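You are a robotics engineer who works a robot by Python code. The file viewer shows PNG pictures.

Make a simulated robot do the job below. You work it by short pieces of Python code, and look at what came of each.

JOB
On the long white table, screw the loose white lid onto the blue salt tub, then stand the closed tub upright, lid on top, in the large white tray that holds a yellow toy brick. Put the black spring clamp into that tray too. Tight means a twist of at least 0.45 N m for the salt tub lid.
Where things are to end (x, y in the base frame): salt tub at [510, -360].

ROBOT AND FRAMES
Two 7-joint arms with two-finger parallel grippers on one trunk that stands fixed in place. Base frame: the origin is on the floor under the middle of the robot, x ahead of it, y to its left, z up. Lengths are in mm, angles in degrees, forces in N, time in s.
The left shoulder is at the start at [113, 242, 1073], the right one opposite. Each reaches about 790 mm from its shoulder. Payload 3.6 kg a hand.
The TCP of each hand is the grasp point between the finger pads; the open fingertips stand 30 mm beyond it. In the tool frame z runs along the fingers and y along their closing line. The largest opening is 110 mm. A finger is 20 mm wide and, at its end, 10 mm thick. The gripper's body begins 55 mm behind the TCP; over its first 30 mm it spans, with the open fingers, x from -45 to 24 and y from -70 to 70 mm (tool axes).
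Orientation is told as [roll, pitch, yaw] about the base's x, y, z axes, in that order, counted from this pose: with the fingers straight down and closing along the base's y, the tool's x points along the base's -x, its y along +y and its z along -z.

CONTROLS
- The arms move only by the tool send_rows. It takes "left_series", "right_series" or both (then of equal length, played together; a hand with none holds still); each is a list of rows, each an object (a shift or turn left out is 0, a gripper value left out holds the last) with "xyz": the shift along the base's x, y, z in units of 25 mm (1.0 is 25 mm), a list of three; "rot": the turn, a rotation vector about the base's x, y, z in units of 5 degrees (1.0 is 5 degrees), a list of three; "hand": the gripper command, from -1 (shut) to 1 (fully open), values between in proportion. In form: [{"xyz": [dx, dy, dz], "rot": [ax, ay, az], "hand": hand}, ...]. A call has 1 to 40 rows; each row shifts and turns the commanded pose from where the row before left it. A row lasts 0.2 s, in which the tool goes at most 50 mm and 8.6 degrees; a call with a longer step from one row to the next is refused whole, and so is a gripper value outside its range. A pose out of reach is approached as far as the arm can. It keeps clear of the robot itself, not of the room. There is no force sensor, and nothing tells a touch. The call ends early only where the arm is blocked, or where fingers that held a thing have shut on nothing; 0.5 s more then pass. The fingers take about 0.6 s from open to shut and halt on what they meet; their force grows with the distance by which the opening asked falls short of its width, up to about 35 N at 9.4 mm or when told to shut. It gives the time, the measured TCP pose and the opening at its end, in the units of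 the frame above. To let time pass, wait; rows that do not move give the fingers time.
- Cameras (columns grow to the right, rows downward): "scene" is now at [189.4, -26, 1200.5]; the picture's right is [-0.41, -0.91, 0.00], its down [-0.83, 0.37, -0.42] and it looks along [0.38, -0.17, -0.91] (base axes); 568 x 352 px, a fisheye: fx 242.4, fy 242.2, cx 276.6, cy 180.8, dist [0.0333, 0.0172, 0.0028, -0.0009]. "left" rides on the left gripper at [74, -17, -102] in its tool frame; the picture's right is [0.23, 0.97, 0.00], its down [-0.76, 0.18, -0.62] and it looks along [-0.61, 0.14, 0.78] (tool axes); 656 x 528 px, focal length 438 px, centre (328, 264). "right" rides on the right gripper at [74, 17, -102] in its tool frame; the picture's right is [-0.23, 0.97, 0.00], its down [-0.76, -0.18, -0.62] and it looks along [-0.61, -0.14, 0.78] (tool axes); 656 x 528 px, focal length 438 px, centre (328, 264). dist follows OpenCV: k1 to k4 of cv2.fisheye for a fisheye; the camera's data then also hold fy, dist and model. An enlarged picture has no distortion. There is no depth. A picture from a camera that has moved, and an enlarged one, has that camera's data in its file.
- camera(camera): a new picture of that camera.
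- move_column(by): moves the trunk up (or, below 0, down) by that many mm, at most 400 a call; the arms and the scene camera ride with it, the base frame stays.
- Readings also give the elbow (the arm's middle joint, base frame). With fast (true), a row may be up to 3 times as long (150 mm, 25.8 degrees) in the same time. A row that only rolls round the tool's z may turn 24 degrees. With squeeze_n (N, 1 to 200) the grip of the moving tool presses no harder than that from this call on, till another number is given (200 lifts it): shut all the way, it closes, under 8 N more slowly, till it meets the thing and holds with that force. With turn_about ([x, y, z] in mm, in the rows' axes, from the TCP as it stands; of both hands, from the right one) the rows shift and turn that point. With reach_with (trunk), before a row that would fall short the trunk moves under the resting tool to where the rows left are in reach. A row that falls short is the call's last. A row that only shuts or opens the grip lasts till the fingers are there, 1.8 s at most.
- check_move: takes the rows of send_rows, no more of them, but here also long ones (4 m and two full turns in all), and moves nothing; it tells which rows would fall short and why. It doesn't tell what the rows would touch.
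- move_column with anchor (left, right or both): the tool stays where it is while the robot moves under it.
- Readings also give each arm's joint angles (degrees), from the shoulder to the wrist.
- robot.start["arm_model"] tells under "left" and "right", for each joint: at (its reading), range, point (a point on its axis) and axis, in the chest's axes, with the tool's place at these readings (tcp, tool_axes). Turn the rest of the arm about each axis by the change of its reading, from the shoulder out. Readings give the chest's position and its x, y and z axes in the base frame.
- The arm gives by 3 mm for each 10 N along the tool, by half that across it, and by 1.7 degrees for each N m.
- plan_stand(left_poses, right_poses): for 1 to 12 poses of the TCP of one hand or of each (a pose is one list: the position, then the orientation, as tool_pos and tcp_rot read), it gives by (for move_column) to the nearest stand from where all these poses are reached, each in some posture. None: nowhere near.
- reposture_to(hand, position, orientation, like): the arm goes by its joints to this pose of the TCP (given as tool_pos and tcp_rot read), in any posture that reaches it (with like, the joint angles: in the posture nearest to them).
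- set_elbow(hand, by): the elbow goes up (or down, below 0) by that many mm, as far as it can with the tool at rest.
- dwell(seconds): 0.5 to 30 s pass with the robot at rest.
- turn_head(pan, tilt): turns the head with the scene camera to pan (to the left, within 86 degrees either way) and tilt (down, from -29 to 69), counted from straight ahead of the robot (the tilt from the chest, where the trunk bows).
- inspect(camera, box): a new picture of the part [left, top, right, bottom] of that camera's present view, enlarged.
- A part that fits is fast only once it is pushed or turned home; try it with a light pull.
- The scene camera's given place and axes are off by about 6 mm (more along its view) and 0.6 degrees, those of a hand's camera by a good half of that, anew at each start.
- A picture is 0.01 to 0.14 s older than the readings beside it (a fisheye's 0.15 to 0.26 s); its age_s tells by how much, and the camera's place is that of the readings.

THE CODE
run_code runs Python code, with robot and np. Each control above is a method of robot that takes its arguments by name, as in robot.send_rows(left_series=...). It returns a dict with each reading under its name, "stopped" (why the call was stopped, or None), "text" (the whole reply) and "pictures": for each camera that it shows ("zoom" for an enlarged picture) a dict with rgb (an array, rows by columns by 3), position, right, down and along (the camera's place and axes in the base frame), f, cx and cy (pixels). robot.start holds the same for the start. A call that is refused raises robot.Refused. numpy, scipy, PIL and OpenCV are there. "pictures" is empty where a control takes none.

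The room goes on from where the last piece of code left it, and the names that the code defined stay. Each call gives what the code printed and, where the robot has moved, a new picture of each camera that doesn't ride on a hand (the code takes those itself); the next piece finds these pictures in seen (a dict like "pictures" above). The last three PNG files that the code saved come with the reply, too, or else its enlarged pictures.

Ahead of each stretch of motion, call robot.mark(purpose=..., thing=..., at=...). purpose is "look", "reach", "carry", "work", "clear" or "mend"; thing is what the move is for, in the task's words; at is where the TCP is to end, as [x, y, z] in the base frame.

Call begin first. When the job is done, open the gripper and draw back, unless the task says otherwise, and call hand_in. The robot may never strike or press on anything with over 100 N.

Request:
begin()

```text
The code runs in /workdir/runs/start0.
t: 0.0
left_tool_pos: [476.0, 117.4, 1101.9]
left_tcp_rot: [0.0, 0.1, 0.0]
left_width: 110.3
left_joint angles: [142.7, 29.5, -98.4, 97.2, 163.9, -118.9, 107.5]
left_elbow: [341.7, 371.8, 1244.5]
right_tool_pos: [437.1, -213.4, 1056.0]
right_tcp_rot: [-0.1, 0.0, -0.1]
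right_width: 109.9
right_joint angles: [132.2, 50.5, -88.9, 115.9, -109.8, 127.3, -156.9]
right_elbow: [312.0, -464.9, 1176.1]
trunk travel left (down, up): [-192.0, 572.0]
chest position: [94.5, 0.2, 1078.7]
chest axes: [[0.9651, -0.0004, -0.2619], [0.0004, 1.0, 0.0001], [0.2619, -0.0002, 0.9651]]
head pan, tilt: [-24.3, 65.1]
at 0 s; pictures: scene
```

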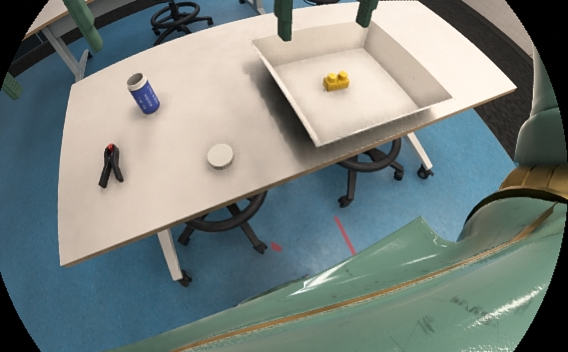

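```python
import json
from PIL import Image
s=robot.start
print(s.keys())
print(s['text'])
print(s['arm_model'])
for k,v in s['pictures'].items():
    print(k,{a:b for a,b in v.items() if a!='rgb'})
P={}
for c in ['scene','left','right']:
    r=robot.camera(camera=c)
    p=r['pictures'][c]; P[c]=p
    print(c,{a:b for a,b in p.items() if a!='rgb'})
    im=Image.fromarray(p['rgb'])
    if c=='scene': im=im.resize((im.width*2,im.height*2),Image.LANCZOS)
    im.save(c+'0.png')
```

```text
dict_keys(['stopped', 'text', 't', 'left_tool_pos', 'left_tcp_rot', 'left_width', 'left_joint angles', 'left_elbow', 'right_tool_pos', 'right_tcp_rot', 'right_width', 'right_joint angles', 'right_elbow', 'trunk travel left (down, up)', 'chest position', 'chest axes', 'head pan, tilt', 'pictures', 'arm_model'])
t: 0.0
left_tool_pos: [476.0, 117.4, 1101.9]
left_tcp_rot: [0.0, 0.1, 0.0]
left_width: 110.3
left_joint angles: [142.7, 29.5, -98.4, 97.2, 163.9, -118.9, 107.5]
left_elbow: [341.7, 371.8, 1244.5]
right_tool_pos: [437.1, -213.4, 1056.0]
right_tcp_rot: [-0.1, 0.0, -0.1]
right_width: 109.9
right_joint angles: [132.2, 50.5, -88.9, 115.9, -109.8, 127.3, -156.9]
right_elbow: [312.0, -464.9, 1176.1]
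trunk travel left (down, up): [-192.0, 572.0]
chest position: [94.5, 0.2, 1078.7]
chest axes: [[0.9651, -0.0004, -0.2619], [0.0004, 1.0, 0.0001], [0.2619, -0.0002, 0.9651]]
head pan, tilt: [-24.3, 65.1]
{'left': {'at': [142.75, 29.53, -98.43, 97.23, 163.86, -118.95, 107.5], 'range': [[-66.0, 170.0], [-23.0, 147.0], [-147.0, 147.0], [2.0, 144.0], [-164.0, 164.0], [-164.0, 164.0], [-172.0, 172.0]], 'point': [[19.3, 173.7, 0.1], [19.3, 241.8, 0.1], [68.5, 287.9, 65.0], [195.4, 370.4, 225.0], [243.7, 297.1, 265.5], [310.7, 117.8, 306.7], [325.1, 117.8, 253.6]], 'axis': [[0.0, -1.0, 0.0001], [-0.7964, 0.0, 0.6048], [-0.5263, -0.4929, -0.6929], [0.7441, 0.1275, -0.6558], [-0.342, 0.9159, -0.21], [-0.9282, 0.2604, 0.2659], [-0.2624, 0.0002, 0.965]], 'slides': [False, False, False, False, False, False, False], 'tcp': [360.5, 117.7, 123.3], 'tool_axes': [[-0.965, -0.0001, -0.2624], [0.0, 1.0, -0.0002], [0.2624, -0.0002, -0.965]]}, 'right': {'at': [132.25, 50.45, -88.88, 115.93, -109.77, 127.34, -156.95], 'range': [[-66.0, 170.0], [-23.0, 147.0], [-147.0, 147.0], [2.0, 144.0], [-164.0, 164.0], [-164.0, 164.0], [-172.0, 172.0]], 'point': [[19.2, -173.6, 0.1], [19.2, -241.6, 0.1], [63.3, -313.8, 40.2], [182.5, -463.7, 149.4], [229.1, -391.9, 194.3], [286.9, -213.8, 251.5], [301.3, -213.8, 198.5]], 'axis': [[0.0, -1.0, 0.0001], [0.6728, -0.0001, -0.7398], [0.471, -0.7711, 0.4284], [-0.6838, -0.0124, 0.7295], [0.2952, 0.9097, 0.2922], [-0.1958, 0.7969, -0.5714], [0.262, 0.0, -0.9651]], 'slides': [False, False, False, False, False, False, False], 'tcp': [336.7, -213.8, 68.2], 'tool_axes': [[-0.9651, 0.0005, -0.262], [0.0005, 1.0, 0.0001], [0.262, 0.0, -0.9651]]}}
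scene {'position': array([ 189.4,  -26. , 1200.5]), 'right': array([-4.111e-01, -9.116e-01,  2.000e-04]), 'down': array([-0.8271,  0.3729, -0.4204]), 'along': array([ 0.3832, -0.173 , -0.9073]), 'f': 242.4, 'cx': 276.6, 'cy': 180.8, 'fy': 242.2, 'dist': array([ 0.0333,  0.0172,  0.0028, -0.0009]), 'model': 'fisheye', 'age_s': 0.233}
right {'position': array([ 363.7, -196.8, 1156.8]), 'right': array([ 2.287e-01,  9.735e-01, -2.000e-04]), 'down': array([ 0.7613, -0.1787,  0.6233]), 'along': array([ 0.6067, -0.1428, -0.782 ]), 'f': 437.7, 'cx': 328.0, 'cy': 264.0, 'age_s': 0.02}
left {'position': array([ 402.2,   99.5, 1203.5]), 'right': array([-0.2267,  0.9739, -0.0012]), 'down': array([0.7611, 0.178 , 0.6237]), 'along': array([ 0.6078,  0.1404, -0.7816]), 'f': 437.7, 'cx': 328.0, 'cy': 264.0, 'age_s': 0.033}
scene {'position': array([ 189.4,  -26. , 1200.5]), 'right': array([-4.111e-01, -9.116e-01,  2.000e-04]), 'down': array([-0.8271,  0.3729, -0.4204]), 'along': array([ 0.3832, -0.173 , -0.9073]), 'f': 242.4, 'cx': 276.6, 'cy': 180.8, 'fy': 242.2, 'dist': array([ 0.0333,  0.0172,  0.0028, -0.0009]), 'model': 'fisheye', 'age_s': 0.233}
left {'position': array([ 402.2,   99.5, 1203.5]), 'right': array([-0.2267,  0.9739, -0.0012]), 'down': array([0.7611, 0.178 , 0.6237]), 'along': array([ 0.6078,  0.1404, -0.7816]), 'f': 437.7, 'cx': 328.0, 'cy': 264.0, 'age_s': 0.033}
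right {'position': array([ 363.7, -196.8, 1156.8]), 'right': array([ 2.287e-01,  9.735e-01, -2.000e-04]), 'down': array([ 0.7613, -0.1787,  0.6233]), 'along': array([ 0.6067, -0.1428, -0.782 ]), 'f': 437.7, 'cx': 328.0, 'cy': 264.0, 'age_s': 0.02}
at 0 s; pictures: scene0.png, left0.png, right0.png
```

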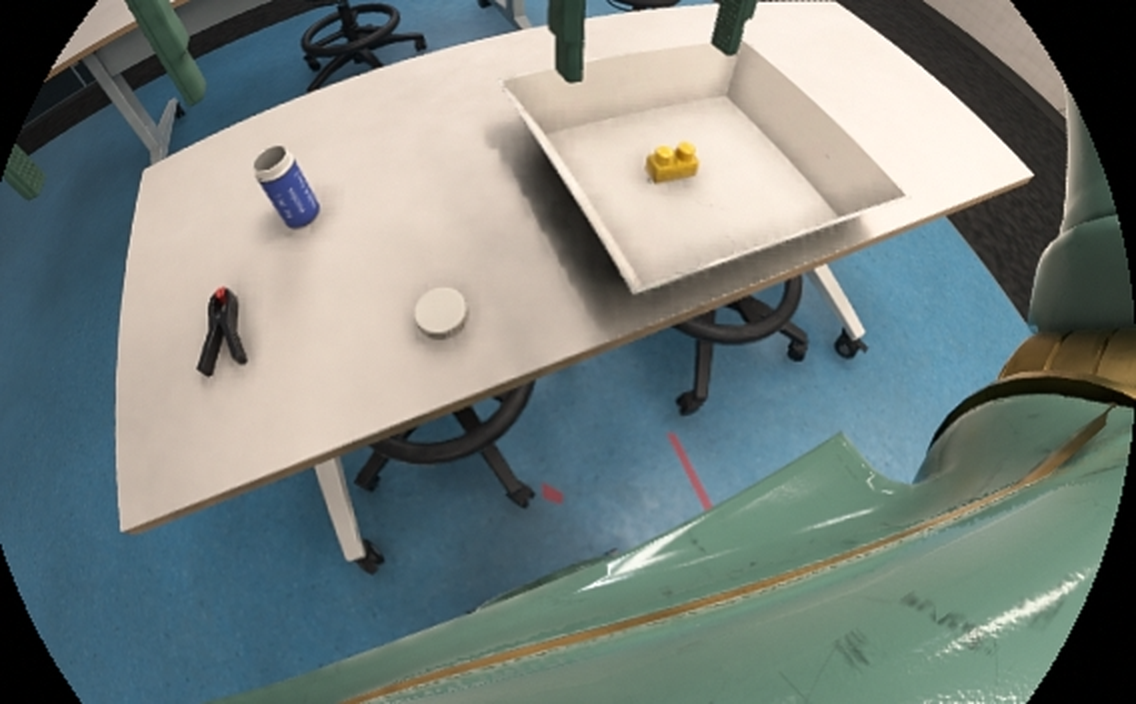

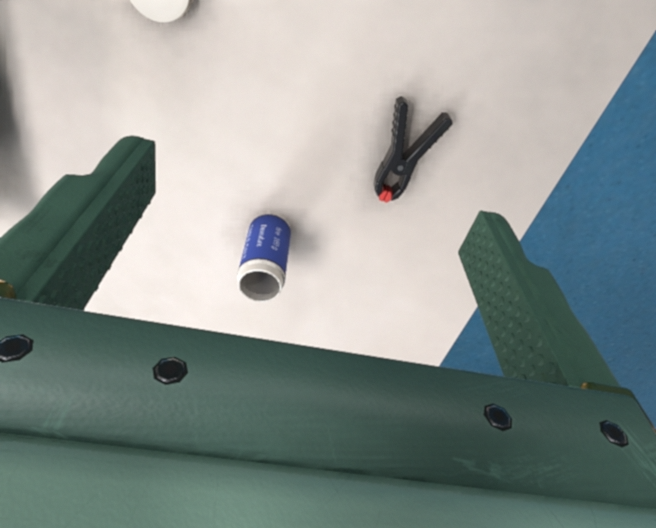

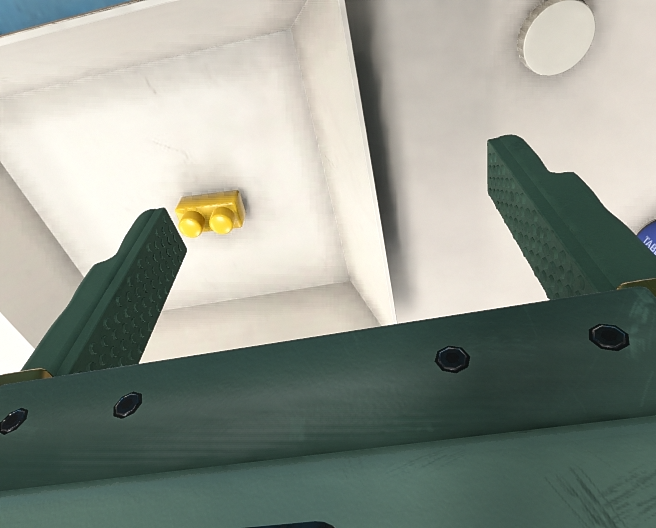

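```python
import cv2
def ray(p,u,v):
    if p.get('model')=='fisheye':
        K=np.array([[p['f'],0,p['cx']],[0,p['fy'],p['cy']],[0,0,1.]])
        x,y=cv2.fisheye.undistortPoints(np.array([[[u,v]]],float),K,np.array(p['dist'],float))[0,0]
    else:
        x=(u-p['cx'])/p['f']; y=(v-p['cy'])/p.get('fy',p['f'])
    d=x*np.array(p['right'])+y*np.array(p['down'])+np.array(p['along'])
    return np.array(p['position'],float),d/np.linalg.norm(d)
def onz(p,u,v,z):
    o,d=ray(p,u,v); return o+d*(z-o[2])/d[2]
def proj(p,X):
    X=np.atleast_2d(np.array(X,float))-p['position']
    c=np.stack([X@p['right'],X@p['down'],X@p['along']],1)
    if p.get('model')=='fisheye':
        K=np.array([[p['f'],0,p['cx']],[0,p['fy'],p['cy']],[0,0,1.]])
        return cv2.fisheye.distortPoints((c[:,:2]/c[:,2:])[None],K,np.array(p['dist'],float))[0]
    return np.stack([p['cx']+p['f']*c[:,0]/c[:,2],p['cy']+p.get('fy',p['f'])*c[:,1]/c[:,2]],1)
def tri(*obs):
    A=np.zeros((3,3));b=np.zeros(3);R=[]
    for p,u,v in obs:
        o,d=ray(p,u,v);M=np.eye(3)-np.outer(d,d);A+=M;b+=M@o;R.append((o,M))
    X=np.linalg.solve(A,b)
    return X,[round(float(np.linalg.norm(M@(X-o))),1) for o,M in R]
def zoom(cam,box,name=None):
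    r=robot.inspect(camera=cam,box=box); p=r['pictures']['zoom']
    if name: Image.fromarray(p['rgb']).save(name)
    return p
np.set_printoptions(precision=3,suppress=True)
Z={}
Z['s_tub']=zoom('scene',[110,60,180,125],'a.png')
Z['l_tub']=zoom('left',[205,200,325,310],'b.png')
Z['s_lid']=zoom('scene',[185,125,255,190],'c.png')
for k,p in Z.items(): print(k,p['rgb'].shape,{a:b for a,b in p.items() if a!='rgb'})
```

```text
s_tub (568, 568, 3) {'position': array([ 189.4,  -26. , 1200.5]), 'right': array([-0.411, -0.912,  0.   ]), 'down': array([-0.827,  0.373, -0.42 ]), 'along': array([ 0.383, -0.173, -0.907]), 'f': 1266.6, 'cx': 1106.6, 'cy': 841.0, 'age_s': 0.233}
l_tub (528, 656, 3) {'position': array([ 402.2,   99.5, 1203.5]), 'right': array([-0.227,  0.974, -0.001]), 'down': array([0.761, 0.178, 0.624]), 'along': array([ 0.608,  0.14 , -0.782]), 'f': 2101.1, 'cx': 630.4, 'cy': 307.2, 'age_s': 0.033}
s_lid (568, 568, 3) {'position': array([ 189.4,  -26. , 1200.5]), 'right': array([-0.411, -0.912,  0.   ]), 'down': array([-0.827,  0.373, -0.42 ]), 'along': array([ 0.383, -0.173, -0.907]), 'f': 1819.6, 'cx': 730.1, 'cy': 470.3, 'age_s': 0.233}
at 0 s; pictures: a.png, b.png, c.png
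```

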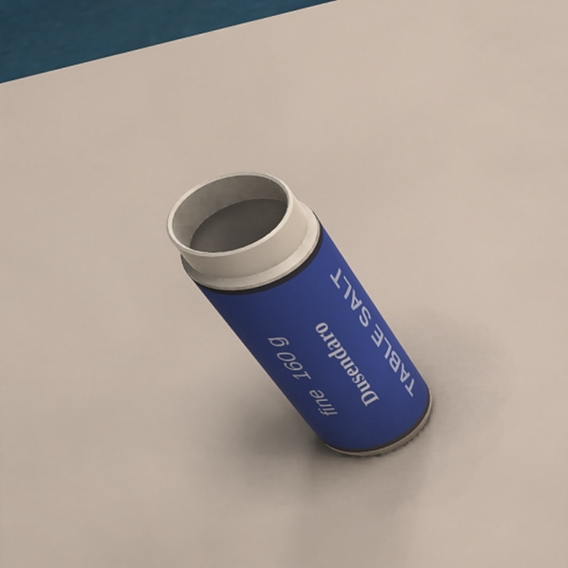

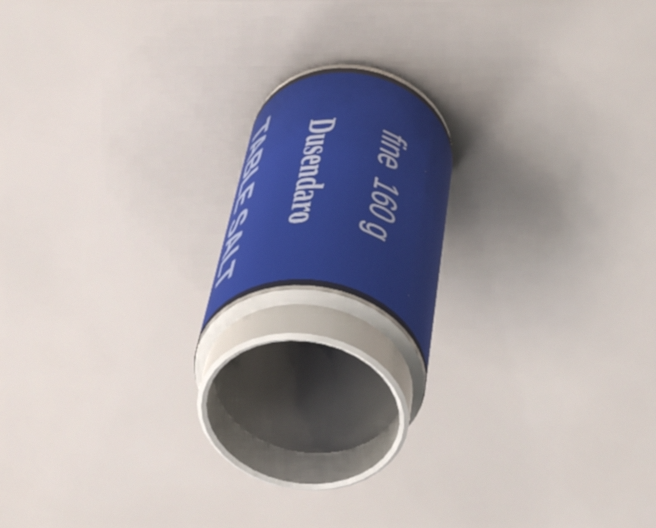

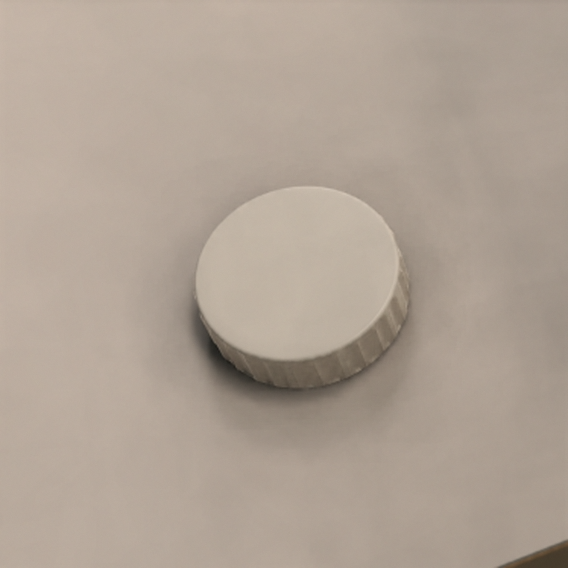

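```python
Z['r_lid']=zoom('right',[500,0,620,96],'a.png')
Z['l_clamp']=zoom('left',[335,85,490,210],'b.png')
Z['s_clamp']=zoom('scene',[80,130,145,195],'c.png')
for k in ['r_lid','l_clamp','s_clamp']: p=Z[k];print(k,p['rgb'].shape,p['f'],p['cx'],p['cy'])
```

```text
r_lid (528, 656, 3) 2392.9 -940.3 1443.2
l_clamp (528, 656, 3) 1848.9 -28.9 756.1
s_clamp (568, 568, 3) 1329.0 1360.2 411.0
at 0 s; pictures: a.png, b.png, c.png
```

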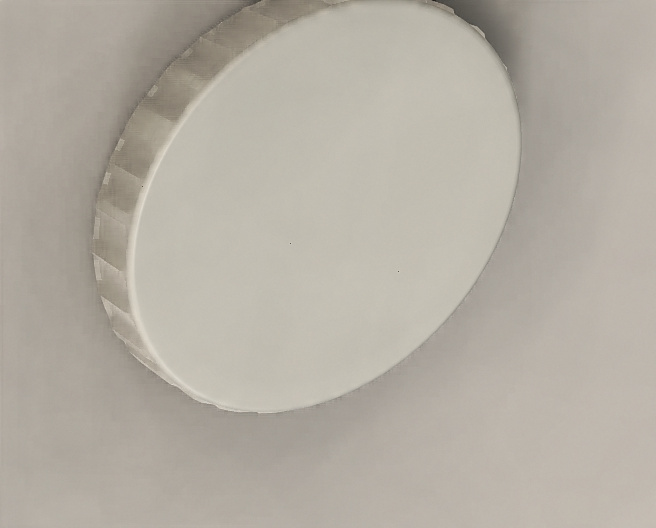

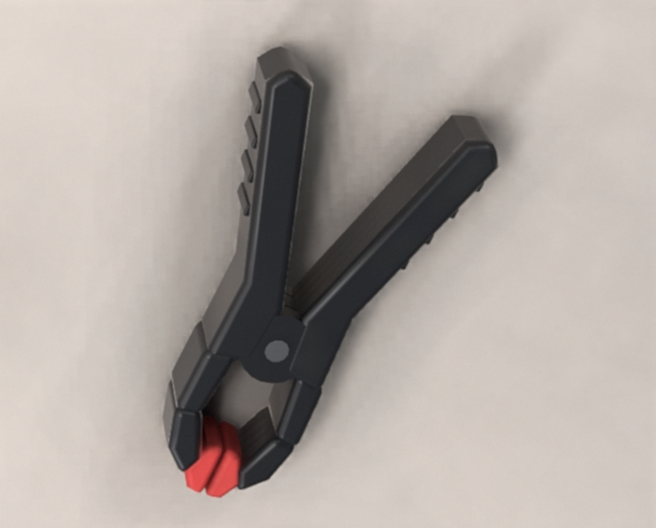

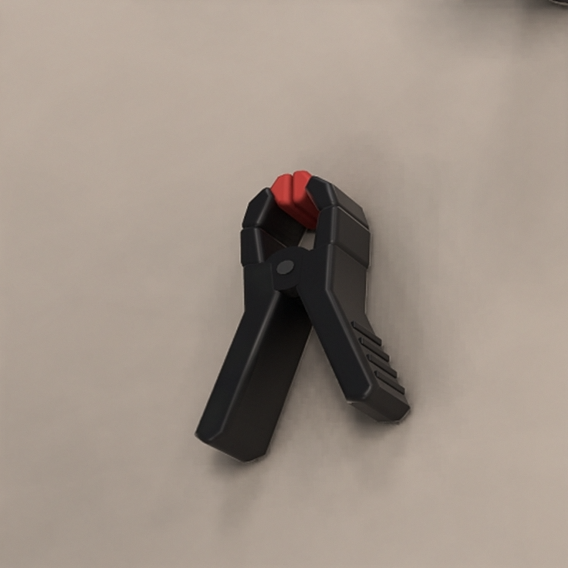

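```python
print('tub top',tri((Z['s_tub'],230.5,214),(Z['l_tub'],303.5,411)))
print('lid top',tri((Z['s_lid'],298,273),(Z['r_lid'],326,204)))
print('clamp pin',tri((Z['s_clamp'],285,267),(Z['l_clamp'],276,351)))
print('clamp tip',tri((Z['s_clamp'],293,176),(Z['l_clamp'],208,490)))
print('clamp h1',tri((Z['s_clamp'],201,437),(Z['l_clamp'],490,146)))
print('clamp h2',tri((Z['s_clamp'],358,402),(Z['l_clamp'],290,72)))
print('clamp h1 bot',tri((Z['s_clamp'],247,461),(Z['l_clamp'],472,117)))
print('clamp h2 bot',tri((Z['s_clamp'],398,422),(Z['l_clamp'],280,47)))
Z['s_tray']=zoom('scene',[240,10,460,160],'a.png')
Z['s_brick']=zoom('scene',[310,55,365,105],'b.png')
Z['r_brick']=zoom('right',[150,165,270,261],'c.png')
```

```text
tub top (array([701.501, 100.935, 870.365]), [3.2, 3.2])
lid top (array([487.234, -24.845, 749.513]), [0.7, 0.7])
clamp pin (array([585.194, 224.914, 780.202]), [5.6, 5.6])
clamp tip (array([628.913, 220.607, 777.306]), [4.8, 4.8])
clamp h1 (array([524.407, 256.652, 781.116]), [6.1, 6.1])
clamp h2 (array([519.026, 207.039, 778.409]), [6.8, 6.8])
clamp h1 bot (array([525.36 , 257.654, 758.776]), [6.2, 6.2])
clamp h2 bot (array([520.432, 207.234, 757.34 ]), [6.1, 6.1])
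at 0 s; pictures: a.png, b.png, c.png
```

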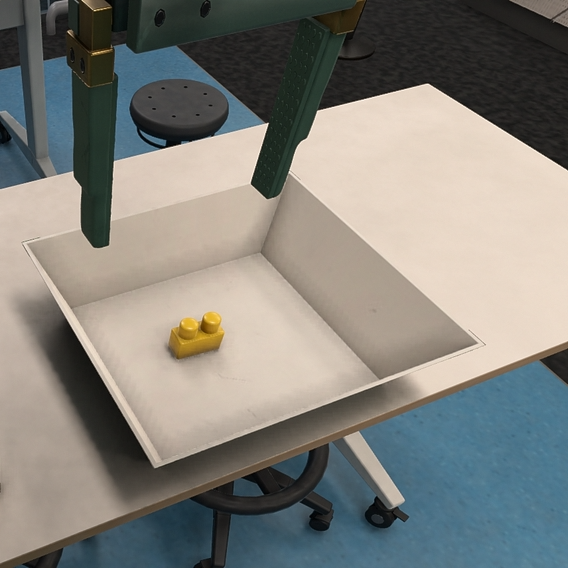

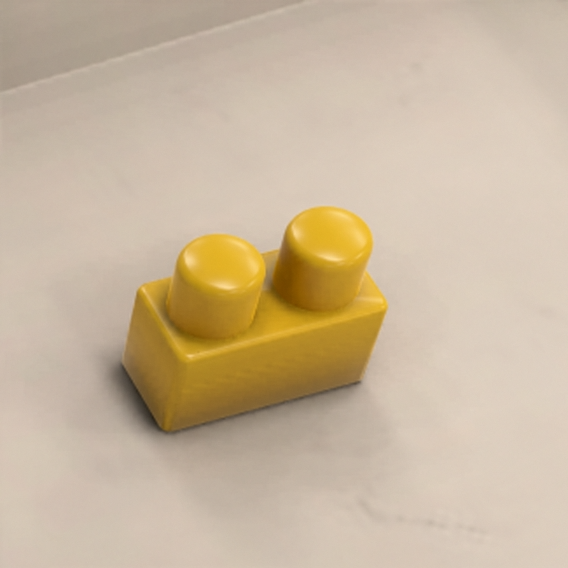

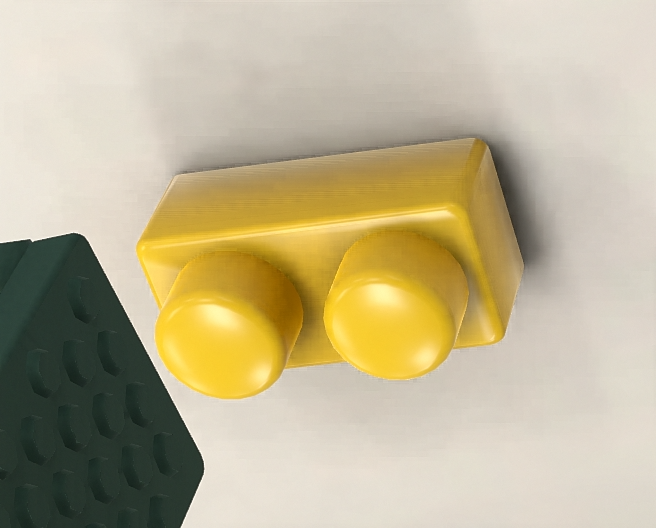

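```python
Z['s_rf1']=zoom('scene',[258,0,313,55],'a.png')
Z['s_rf2']=zoom('scene',[338,0,393,55],'b.png')
Z['s_lf1']=zoom('scene',[60,10,120,70],'c.png')
for k in ['s_rf1','s_rf2','s_lf1']: p=Z[k];print(k,p['rgb'].shape,p['f'],p['cx'],p['cy'])
from scipy.spatial.transform import Rotation as Ro
R0=np.diag([-1.,1,-1])
def Rof(rpy): return Ro.from_euler('xyz',rpy,degrees=True).as_matrix()@R0
def rpyof(R): return Ro.from_matrix(R@R0.T).as_euler('xyz',degrees=True)
for k,h,sg in [('s_rf1','right',1),('s_rf2','right',-1),('s_lf1','left',-1)]:
    T=np.array(s[h+'_tool_pos']);R=Rof(s[h+'_tcp_rot'])
    pts=np.array([[x,sg*y,30] for x in(-10,10) for y in (55,65)])
    print(k,proj(Z[k],T+pts@R.T).round(0).tolist())
```

```text
s_rf1 (568, 568, 3) 1686.9 208.6 1521.3
s_rf2 (568, 568, 3) 1434.9 -367.2 1395.4
s_lf1 (568, 568, 3) 884.2 1269.6 1033.2
s_rf1 [[297.0, 382.0], [243.0, 397.0], [351.0, 452.0], [295.0, 469.0]]
s_rf2 [[185.0, 290.0], [226.0, 279.0], [240.0, 343.0], [281.0, 331.0]]
s_lf1 [[437.0, 383.0], [481.0, 373.0], [441.0, 429.0], [486.0, 418.0]]
at 0 s; pictures: a.png, b.png, c.png
```

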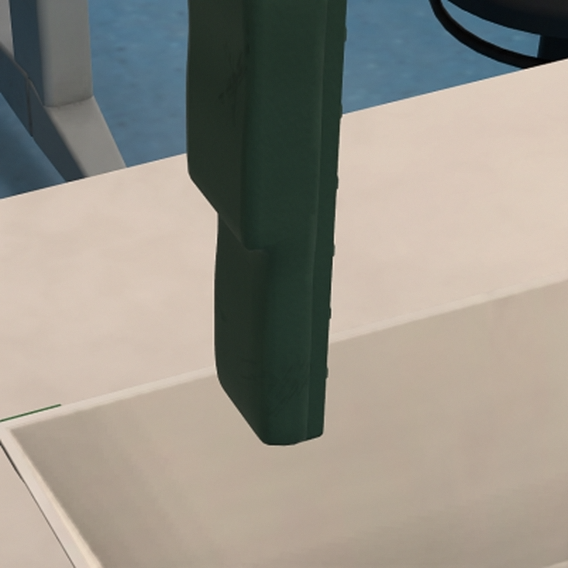

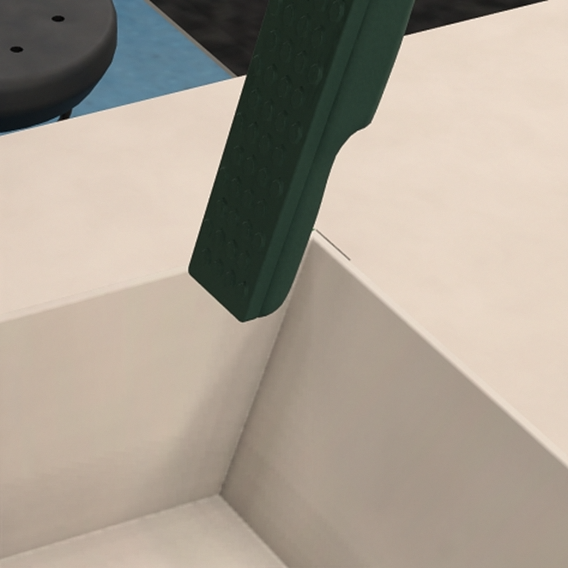

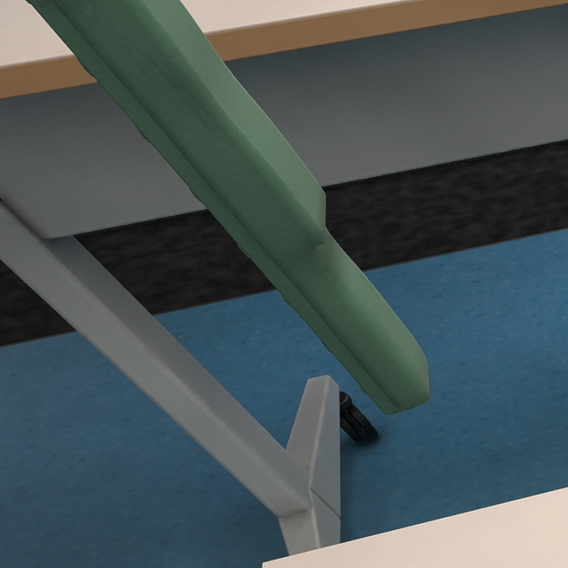

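```python
from PIL import ImageDraw
Z['l_f1']=zoom('left',[90,115,210,211])
Z['l_f2']=zoom('left',[430,190,550,286])
Z['r_f1']=zoom('right',[105,190,225,286])
Z['r_f2']=zoom('right',[450,115,570,211])
def over(p,pts,col=(255,0,0),r=3,im=None):
    im=im or Image.fromarray(p['rgb']); d=ImageDraw.Draw(im)
    for u,v in proj(p,pts): d.ellipse([u-r,v-r,u+r,v+r],outline=col)
    return im
def bright(p,g=0.55): return Image.fromarray((255*(p['rgb']/255.)**g).astype(np.uint8))
ims={}
for k,h,sg in [('l_f1','left',-1),('l_f2','left',1),('r_f1','right',-1),('r_f2','right',1)]:
    T=np.array(s[h+'_tool_pos']);R=Rof(s[h+'_tcp_rot'])
    pts=np.array([[x,sg*y,30] for x in(-10,10) for y in (55,65)])
    print(k,proj(Z[k],T+pts@R.T).round(0).tolist())
    ims[k]=over(Z[k],T+pts@R.T,im=bright(Z[k]))
def side(*ims):
    o=Image.new('RGB',(sum(i.width for i in ims),max(i.height for i in ims)));x=0
    for i in ims: o.paste(i,(x,0));x+=i.width
    return o
side(ims['l_f1'],ims['l_f2']).save('a.png');side(ims['r_f1'],ims['r_f2']).save('b.png')
Z['s_lf2']=zoom('scene',[0,60,50,110],'c.png')
T=np.array(s['left_tool_pos']);R=Rof(s['left_tcp_rot'])
print(proj(Z['s_lf2'],T+np.array([[x,y,30] for x in(-10,10) for y in (55,65)])@R.T))
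```

```text
l_f1 [[416.0, 414.0], [249.0, 381.0], [416.0, 112.0], [235.0, 73.0]]
l_f2 [[204.0, 328.0], [338.0, 354.0], [336.0, 82.0], [480.0, 113.0]]
r_f1 [[475.0, 329.0], [339.0, 356.0], [343.0, 81.0], [198.0, 112.0]]
r_f2 [[248.0, 413.0], [417.0, 380.0], [250.0, 107.0], [434.0, 68.0]]
[[195.844 505.442]
 [176.002 509.977]
 [189.477 526.149]
 [168.758 531.063]]
at 0 s; pictures: a.png, b.png, c.png
```

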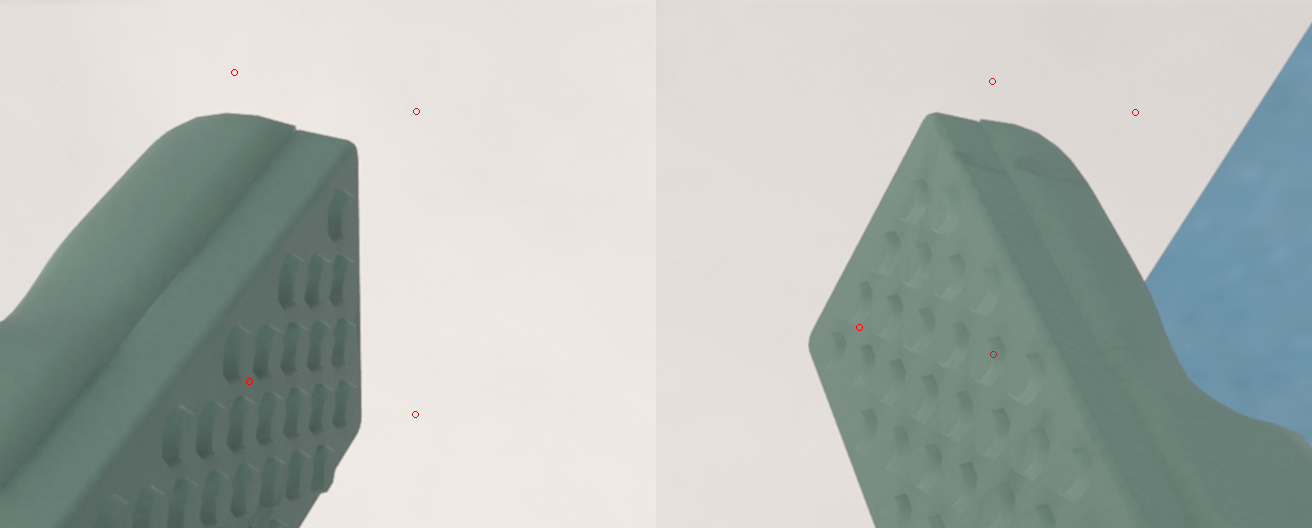

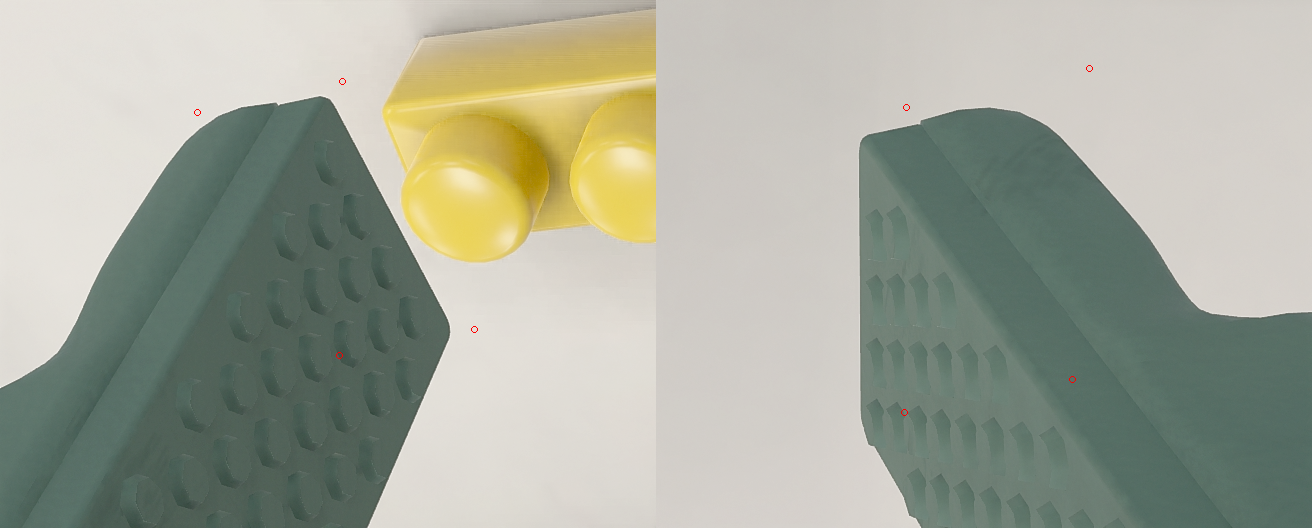

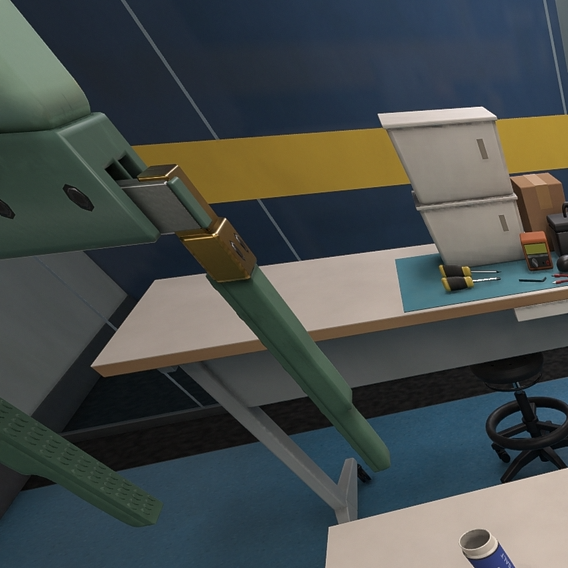

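```python
from scipy.optimize import least_squares
CAL={c:np.zeros(6) for c in ['scene','left','right']}
def cor(p,cam,cal=None):
    c=(cal or CAL)[cam]
    M=np.stack([p['right'],p['down'],p['along']],1)
    q=dict(p); q['position']=np.array(p['position'])+M@c[:3]
    M2=M@Ro.from_rotvec(np.radians(c[3:])).as_matrix()
    q['right'],q['down'],q['along']=M2.T
    return q
camof=lambda k:{'s':'scene','l':'left','r':'right'}[k[0]]
Z['s0']=P['scene'];Z['l0']=P['left'];Z['r0']=P['right']
FING=[('l_f1','left',s,1,-1,358,142),('l_f1','left',s,-1,-1,362,428),('l_f2','left',s,1,1,274,110),('l_f2','left',s,-1,1,150,343),
('r_f1','right',s,1,-1,327,95),('r_f1','right',s,-1,-1,452,329),('r_f2','right',s,1,1,204,137),('r_f2','right',s,-1,1,205,424),
('s_rf1','right',s,1,1,324,437),('s_rf2','right',s,-1,-1,187,272),('s_rf2','right',s,1,-1,242,324),('s_lf1','left',s,1,-1,386,416),('s_lf2','left',s,-1,1,163,504),('s_lf2','left',s,1,1,154,524)]
PTS={'tubtop':[('s_tub',230.5,214),('l_tub',303.5,411)],'lidtop':[('s_lid',298,273),('r_lid',326,204)],
'pin':[('s_clamp',285,267),('l_clamp',276,351)],'tip':[('s_clamp',293,176),('l_clamp',208,490)],
'h1':[('s_clamp',201,437),('l_clamp',490,146)],'h2':[('s_clamp',358,402),('l_clamp',290,72)],
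'h1b':[('s_clamp',247,461),('l_clamp',472,117)],'h2b':[('s_clamp',398,422),('l_clamp',280,47)],
'bk1':[('s_brick',166,433),('r_brick',482,136)],'bk2':[('s_brick',362,382),('r_brick',175,175)],'bk3':[('s_brick',184,358),('r_brick',460,208)],'bk4':[('s_brick',386,303),('r_brick',138,245)],'bk5':[('s_brick',121,362),('r_brick',524,264)]}
def ang(p,X,u,v):
    o,d=ray(p,u,v); w=X-o; dist=np.linalg.norm(w); w=w/dist
    a=np.cross(d,p['down']);a/=np.linalg.norm(a);b=np.cross(d,a)
    return np.array([w@a,w@b])*dist
def ba():
    names=list(PTS)
    x0=np.concatenate([np.zeros(18),[10,0,30]]+[tri(*[(Z[k],u,v) for k,u,v in PTS[n]])[0] for n in names])
    def f(x):
        cal={c:x[6*i:6*i+6] for i,c in enumerate(['scene','left','right'])}
        r=[cal['scene']/[4,4,7,.4,.4,.4],cal['left']/[2.2,2.2,3.5,.25,.25,.25],cal['right']/[2.2,2.2,3.5,.25,.25,.25],(x[18:21]-[10,0,30])/[.5,.4,.7]]
        for k,h,st,sx,sy,u,v in FING:
            X=np.array(st[h+'_tool_pos'])+Rof(st[h+'_tcp_rot'])@[sx*x[18],sy*(55+x[19]),x[20]]
            r.append(ang(cor(Z[k],camof(k),cal),X,u,v)/(0.6 if k[0]=='s' else 0.3))
        for i,n in enumerate(names):
            for k,u,v in PTS[n]: r.append(ang(cor(Z[k],camof(k),cal),x[21+3*i:24+3*i],u,v)/0.9)
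        return np.concatenate(r)
    o=least_squares(f,x0); x=o.x
    print('cost',o.cost,len(o.fun)-len(x),x[18:21])
    for i,c in enumerate(['scene','left','right']): CAL[c]=x[6*i:6*i+6];print(c,CAL[c])
    sd=np.sqrt(np.diag(np.linalg.inv(o.jac.T@o.jac)))
    for i,n in enumerate(names): print(n,x[21+3*i:24+3*i].round(1),sd[21+3*i:24+3*i].round(1))
ba()
```

```text
cost 11.086522602322852 41 [ 9.645  0.392 30.023]
scene [ 5.932 -3.669 10.59   0.125 -0.314 -0.076]
left [ 3.768 -1.26  -1.712 -0.055 -0.052 -0.064]
right [ 2.62   0.092 -2.967  0.174 -0.204 -0.231]
tubtop [716.4 100.9 855.8] [4.6 1.3 4.1]
lidtop [479.  -30.6 765.9] [2.1 1.  3.9]
pin [590.  225.5 771.6] [3.1 2.4 4.5]
tip [635.4 221.8 767.5] [3.8 2.5 4.9]
h1 [527.2 256.4 774.9] [2.3 2.4 4. ]
h2 [522.1 206.6 771.3] [2.2 2.  3.9]
h1b [528.  257.3 752.7] [2.4 2.5 4.3]
h2b [523.3 206.6 750.7] [2.3 2.  4.2]
bk1 [ 557.5 -338.3  753.3] [3.6 3.1 5.6]
bk2 [ 552.7 -399.9  752. ] [3.8 4.3 6. ]
bk3 [ 558.  -338.3  779.2] [3.6 3.1 5.2]
bk4 [ 551.5 -398.   780.8] [3.8 4.2 5.6]
bk5 [ 586.2 -339.9  753.8] [4.2 3.4 5.9]
at 0 s; pictures: none, as the robot has not moved
```

```python
C=lambda k:cor(Z[k],camof(k))
def circ(k,uv,z):
    X=np.array([onz(C(k),u,v,z)[:2] for u,v in uv])
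    o=least_squares(lambda x:np.linalg.norm(X-x[:2],axis=1)-x[2],[*X.mean(0),20]); return o.x.round(1),o.fun.round(1)
print('neck',circ('l_tub',[(197,405),(300,333),(410,418),(315,488),(230,351),(380,470)],856))
print('neck',circ('s_tub',[(167,228),(245,172),(294,202),(215,256)],856))
print('lid',circ('s_lid',[(196,285),(305,186),(400,262),(285,360)],766))
print('lid',circ('r_lid',[(127,270),(521,140),(265,412),(400,-2),(430,340),(200,75)],766))
print('lid bot',circ('s_lid',[(410,295),(300,388),(380,355),(240,370)],750))
print('tub bot',circ('l_tub',[(262,105),(300,72),(345,64),(400,78),(440,110),(453,145)],750))
print('tub bot',circ('s_tub',[(325,446),(360,457),(400,448),(425,428),(433,405)],750))
for z in (835,840,845): print('shoulder',z,circ('l_tub',[(195,355),(240,302),(300,288),(370,308),(415,350),(426,390)],z)[0])
for n,(u,v) in dict(nl=(156,467),nr=(485,344),fr=(290,173),fl=(23,243)).items():
    print(n,[onz(C('s_tray'),u,v,z).round(0) for z in (830,840,850)])
for n,(u,v) in dict(fr=(262,252),fl=(72,308),nr=(380,377)).items(): print('floor',n,onz(C('s_tray'),u,v,753))
print(onz(C('r0'),292,28,753),onz(C('r0'),349,281,753))
print([onz(C('r0'),u,v,z).round(0) for u,v in [(344,0),(396,322)] for z in (830,840,850)])
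AM=s['arm_model']
def fk(h,q,st=None,full=False):
    st=st or s; m=AM[h]; R=np.eye(3);t=np.zeros(3);pts=[]
    for i in range(7):
        a=np.array(m['axis'][i]);a=a/np.linalg.norm(a);p=np.array(m['point'][i])
        pts.append(R@p+t)
        Ri=Ro.from_rotvec(a*np.radians(q[i]-m['at'][i])).as_matrix()
        t=t+R@(p-Ri@p);R=R@Ri
    Cx=np.array(st['chest axes']).T;c=np.array(st['chest position'])
    T=Cx@(R@np.array(m['tcp'])+t)+c; RR=Cx@R@np.array(m['tool_axes']).T
    return (T,RR,np.array(pts)@Cx.T+c) if full else (T,RR)
for h in ['left','right']: print(fk(h,s[h+'_joint angles'],full=True))
```

```text
neck (array([716.3, 101.5,  23.1]), array([ 0.4, -0.1,  0.3, -0.3, -0.2,  0. ]))
neck (array([717.1, 100.4,  23.2]), array([ 0.2, -0.1,  0.2, -0.2]))
lid (array([479.3, -31. ,  27.7]), array([ 0.1, -0.1,  0.1, -0.1]))
lid (array([480.1, -31.4,  28.2]), array([-0.7, -0.2, -0.1, -0.5,  0.5,  1. ]))
lid bot (array([480.4, -30.8,  28.4]), array([ 0.1,  0.1, -0.1, -0.1]))
tub bot (array([718.6, 101.4,  26.3]), array([-0.1,  0.2, -0. , -0.2,  0.2, -0.1]))
tub bot (array([718.3, 100.9,  26.2]), array([ 0.2, -0.4,  0.1,  0.3, -0.2]))
shoulder 835 [725.  101.4  26.7]
shoulder 840 [720.6 101.4  26.4]
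shoulder 845 [716.2 101.4  26. ]
nl [array([ 380., -198.,  830.]), array([ 375., -193.,  840.]), array([ 370., -189.,  850.])]
nr [array([ 373., -609.,  830.]), array([ 368., -593.,  840.]), array([ 363., -578.,  850.])]
fr [array([ 743., -611.,  830.]), array([ 728., -595.,  840.]), array([ 713., -579.,  850.])]
fl [array([ 754., -204.,  830.]), array([ 738., -199.,  840.]), array([ 723., -194.,  850.])]
floor fr [ 699.148 -567.447  753.   ]
floor fl [ 706.185 -250.577  753.   ]
floor nr [ 422.798 -563.164  753.   ]
[ 425.361 -241.55   753.   ] [ 706.83  -250.392  753.   ]
[array([ 405., -195.,  830.]), array([ 404., -195.,  840.]), array([ 403., -195.,  850.]), array([ 709., -202.,  830.]), array([ 699., -202.,  840.]), array([ 688., -202.,  850.])]
(array([ 474.644,  117.311, 1103.158]), array([[-1.   ,  0.   , -0.001],
       [ 0.   ,  1.   , -0.001],
       [ 0.001, -0.001, -1.   ]]), array([[ 113.222,  173.892, 1073.759],
       [ 113.249,  241.992, 1073.766],
       [ 177.811,  288.017, 1123.479],
       [ 342.35 ,  370.325, 1244.563],
       [ 399.538,  296.992, 1270.985],
       [ 474.884,  117.644, 1293.2  ],
       [ 474.796,  117.577, 1238.181]]))
(array([ 437.54 , -214.051, 1056.012]), array([[-1.   ,  0.003, -0.   ],
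       [ 0.003,  1.   ,  0.001],
       [ 0.   ,  0.001, -1.   ]]), array([[ 112.987, -173.408, 1073.751],
       [ 112.959, -241.408, 1073.744],
       [ 165.961, -313.685, 1100.812],
       [ 309.493, -463.796, 1174.774],
       [ 366.387, -392.113, 1205.876],
       [ 437.506, -214.161, 1245.958],
       [ 437.517, -214.129, 1191.036]]))
at 0 s; pictures: none, as the robot has not moved
```

```python
for n,b in [('a.png',[0,0,120,100]),('b.png',[150,0,480,60])]:
    try:
        p=zoom('scene',b,n);print(p['f'],p['cx'],p['cy']);Z['s_'+n]=p
    except Exception as e: print(e)
def ik(h,T,R,q0,st=None,w=0.02):
    rg=np.array(AM[h]['range']);q0=np.clip(np.array(q0,float),rg[:,0]+.01,rg[:,1]-.01)
    def f(q):
        t,r=fk(h,q,st); return np.concatenate([t-T,200*Ro.from_matrix(r@R.T).as_rotvec(),w*(q-q0)])
    o=least_squares(f,q0,bounds=(rg[:,0],rg[:,1]),max_nfev=60)
    return o.x,np.linalg.norm(o.fun[:6])
def sideR(az,tilt,up=1):
    a,t=np.radians([az,tilt]); z=np.array([np.cos(a)*np.cos(t),np.sin(a)*np.cos(t),-np.sin(t)])
    x=up*np.array([np.cos(a)*np.sin(t),np.sin(a)*np.sin(t),np.cos(t)]); return np.stack([x,np.cross(z,x),z],1)
def row(T0,R0_,T1,R1,**k): return dict(xyz=((np.array(T1)-T0)/25).tolist(),rot=(Ro.from_matrix(R1@R0_.T).as_rotvec(degrees=True)/5).tolist(),**k)
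TL=np.array(s['left_tool_pos']);RL=Rof(s['left_tcp_rot'])
for az in (-20,-35,-50,-65):
  for up in (1,-1):
    R=sideR(az,12,up);T=np.array([718,101,800.]);Tp=T-R[:,2]*90+[0,0,25]
    r=robot.check_move(left_series=[row(TL,RL,Tp,R),row(Tp,R,T,R)])
    print(az,up,r['text'])
```

```text
324.8 696.4 696.4
281.3 194.3 526.3
-20 1 every row is in reach
-20 -1 every row is in reach
-35 1 every row is in reach
-35 -1 every row is in reach
-50 1 every row is in reach
-50 -1 every row is in reach
-65 1 every row is in reach
-65 -1 every row is in reach
at 0 s; pictures: scene, a.png, b.png
```

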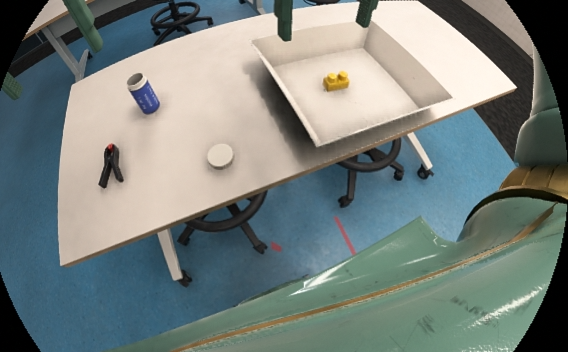

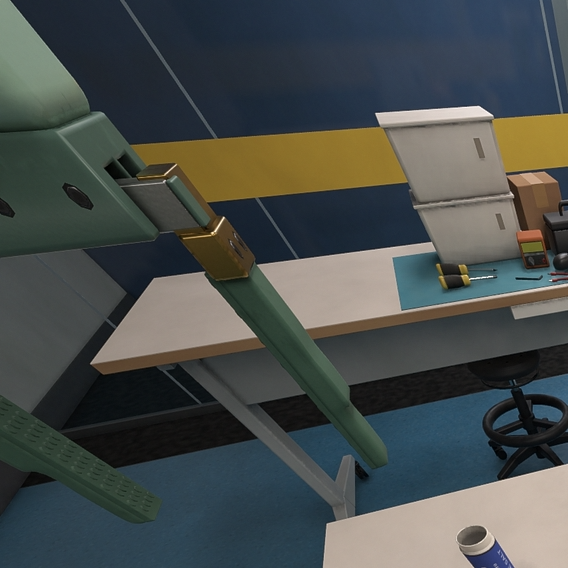

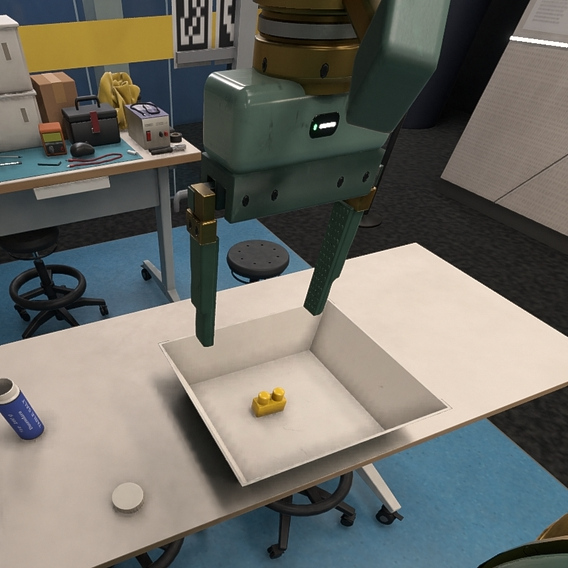

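```python
def sim(h,q,poses,st=None,step=10):
    T0,Ra=fk(h,q,st);out=[]
    for T1,Rb in poses:
        rv=Ro.from_matrix(Rb@Ra.T).as_rotvec();n=int(max(np.degrees(np.linalg.norm(rv))/step,np.linalg.norm(T1-T0)/30))+1;em=0
        for i in range(1,n+1):
            q,e=ik(h,T0+(T1-T0)*i/n,Ro.from_rotvec(rv*i/n).as_matrix()@Ra,q,st);em=max(em,e)
        out.append((q.copy(),em,e));T0,Ra=np.array(T1,float),Rb
    return out
down=lambda yaw:Rof([0,0,yaw])
W=np.array([520,0,800.])
for az in (-20,-35,-50):
  for up in (1,-1):
    R=sideR(az,12,up);T=np.array([718,101,800.]);Tp=T-R[:,2]*90+[0,0,25]
    o=sim('left',s['left_joint angles'],[(Tp,R),(T,R),(W,sideR(-60,12,up))])
    print(az,up,round(np.degrees(Ro.from_matrix(R@RL.T).magnitude())))
    for q,em,e in o: print('   ',q.round(0),round(em,1),round(e,1),fk('left',q,full=True)[2][[3,5]].round(0).tolist())
for yaw in (0,-20,20,40):
    o=sim('right',s['right_joint angles'],[(np.array([480,-31,860.]),down(yaw)),(np.array([480,-31,783.]),down(yaw)),(np.array([520,0,875.]),down(yaw))])
    print(yaw)
    for q,em,e in o: print('   ',q.round(0),round(em,1),round(e,1),fk('right',q,full=True)[2][[3,5]].round(0).tolist())
```

```text
-20 1 164
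    [ 25.  -5.  -5. 108.  33. -50. 172.] 0.1 0.0 [[194.0, 214.0, 772.0], [461.0, 195.0, 883.0]]
    [ 38.  -5.  -8.  80.  30. -33. 164.] 0.0 0.0 [[260.0, 209.0, 799.0], [543.0, 165.0, 839.0]]
    [ 26.  17. -32. 108.  73. -43. 152.] 0.0 0.0 [[193.0, 321.0, 781.0], [427.0, 161.0, 839.0]]
-20 -1 80
    [ 80.  45. -94. 108.  -8. -54. 113.] 0.0 0.0 [[332.0, 440.0, 968.0], [461.0, 195.0, 883.0]]
    [ 79.  29. -94.  80. -17. -41. 118.] 0.0 0.0 [[369.0, 370.0, 946.0], [543.0, 165.0, 840.0]]
    [ 75.  39. -98. 108. -44. -18. 116.] 0.0 0.0 [[336.0, 417.0, 940.0], [427.0, 161.0, 840.0]]
-35 1 153
    [  95.   48. -112.  101.  127.   31.  121.] 0.0 0.0 [[336.0, 457.0, 1022.0], [494.0, 258.0, 883.0]]
    [  86.   31. -104.   75.  117.   23.  136.] 0.0 0.0 [[377.0, 380.0, 976.0], [566.0, 208.0, 839.0]]
    [  86.   37. -112.  108.  114.   28.  121.] 0.0 0.0 [[361.0, 407.0, 976.0], [427.0, 161.0, 839.0]]
-35 -1 84
    [ 62.  48. -67. 101.   1. -18.  70.] 0.0 0.0 [[287.0, 456.0, 925.0], [494.0, 258.0, 883.0]]
    [ 65.  30. -68.  75.  -4.  -8.  66.] 0.0 0.0 [[338.0, 375.0, 900.0], [566.0, 208.0, 840.0]]
    [ 60.  39. -80. 108.  -5. -11.  63.] 0.0 0.0 [[301.0, 416.0, 894.0], [427.0, 161.0, 840.0]]
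-50 1 142
    [ 71.  49. -74.  87. 159. -14.  93.] 0.0 0.0 [[303.0, 459.0, 952.0], [542.0, 311.0, 883.0]]
    [ 70.  30. -71.  64. 159. -19.  90.] 0.0 0.0 [[351.0, 372.0, 917.0], [598.0, 243.0, 839.0]]
    [ 65.  40. -86. 108. 150.  13.  80.] 0.0 0.0 [[313.0, 418.0, 909.0], [427.0, 161.0, 839.0]]
-50 -1 91
    [  93.   49. -107.   87.   47.   19.   22.] 0.0 0.0 [[332.0, 459.0, 1016.0], [542.0, 311.0, 883.0]]
    [  89.   30. -108.   64.   46.   25.   25.] 0.0 0.0 [[384.0, 372.0, 984.0], [599.0, 243.0, 840.0]]
    [ 49.  36. -65. 108.  42. -14.  11.] 0.0 0.0 [[272.0, 405.0, 858.0], [427.0, 161.0, 840.0]]
0
    [ 104.   19.  -93.  102. -124.  105. -130.] 0.0 0.0 [[418.0, -313.0, 1068.0], [480.0, -31.0, 1050.0]]
    [  96.   18.  -97.   99. -130.   98. -127.] 0.0 0.0 [[415.0, -309.0, 1021.0], [480.0, -31.0, 973.0]]
    [ 106.   11.  -93.   88. -122.  106. -137.] 0.0 0.0 [[425.0, -273.0, 1078.0], [520.0, -0.0, 1065.0]]
-20
    [ 103.   19.  -91.  102. -127.  107. -111.] 0.0 0.0 [[418.0, -313.0, 1060.0], [480.0, -31.0, 1050.0]]
    [  94.   18.  -95.   99. -132.  100. -109.] 0.0 0.0 [[413.0, -310.0, 1013.0], [480.0, -31.0, 973.0]]
    [ 105.   11.  -91.   88. -125.  108. -118.] 0.0 0.0 [[425.0, -273.0, 1071.0], [520.0, 0.0, 1065.0]]
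20
    [ 106.   18.  -95.  102. -122.  103. -149.] 0.0 0.0 [[418.0, -313.0, 1075.0], [480.0, -31.0, 1050.0]]
    [  98.   17.  -99.   99. -128.   96. -146.] 0.0 0.0 [[416.0, -308.0, 1029.0], [480.0, -31.0, 973.0]]
    [ 108.   11.  -95.   88. -120.  104. -156.] 0.0 0.0 [[425.0, -273.0, 1085.0], [520.0, -0.0, 1065.0]]
40
    [ 107.   18.  -97.  102. -120.  100. -168.] 0.0 0.0 [[418.0, -312.0, 1082.0], [480.0, -31.0, 1050.0]]
    [  99.   17. -101.   99. -126.   94. -165.] 0.0 0.0 [[417.0, -307.0, 1035.0], [480.0, -31.0, 973.0]]
    [ 116.   10. -105.   88. -106.   92. -172.] 0.0 0.0 [[422.0, -266.0, 1123.0], [520.0, -0.0, 1065.0]]
at 0 s; pictures: none, as the robot has not moved
```

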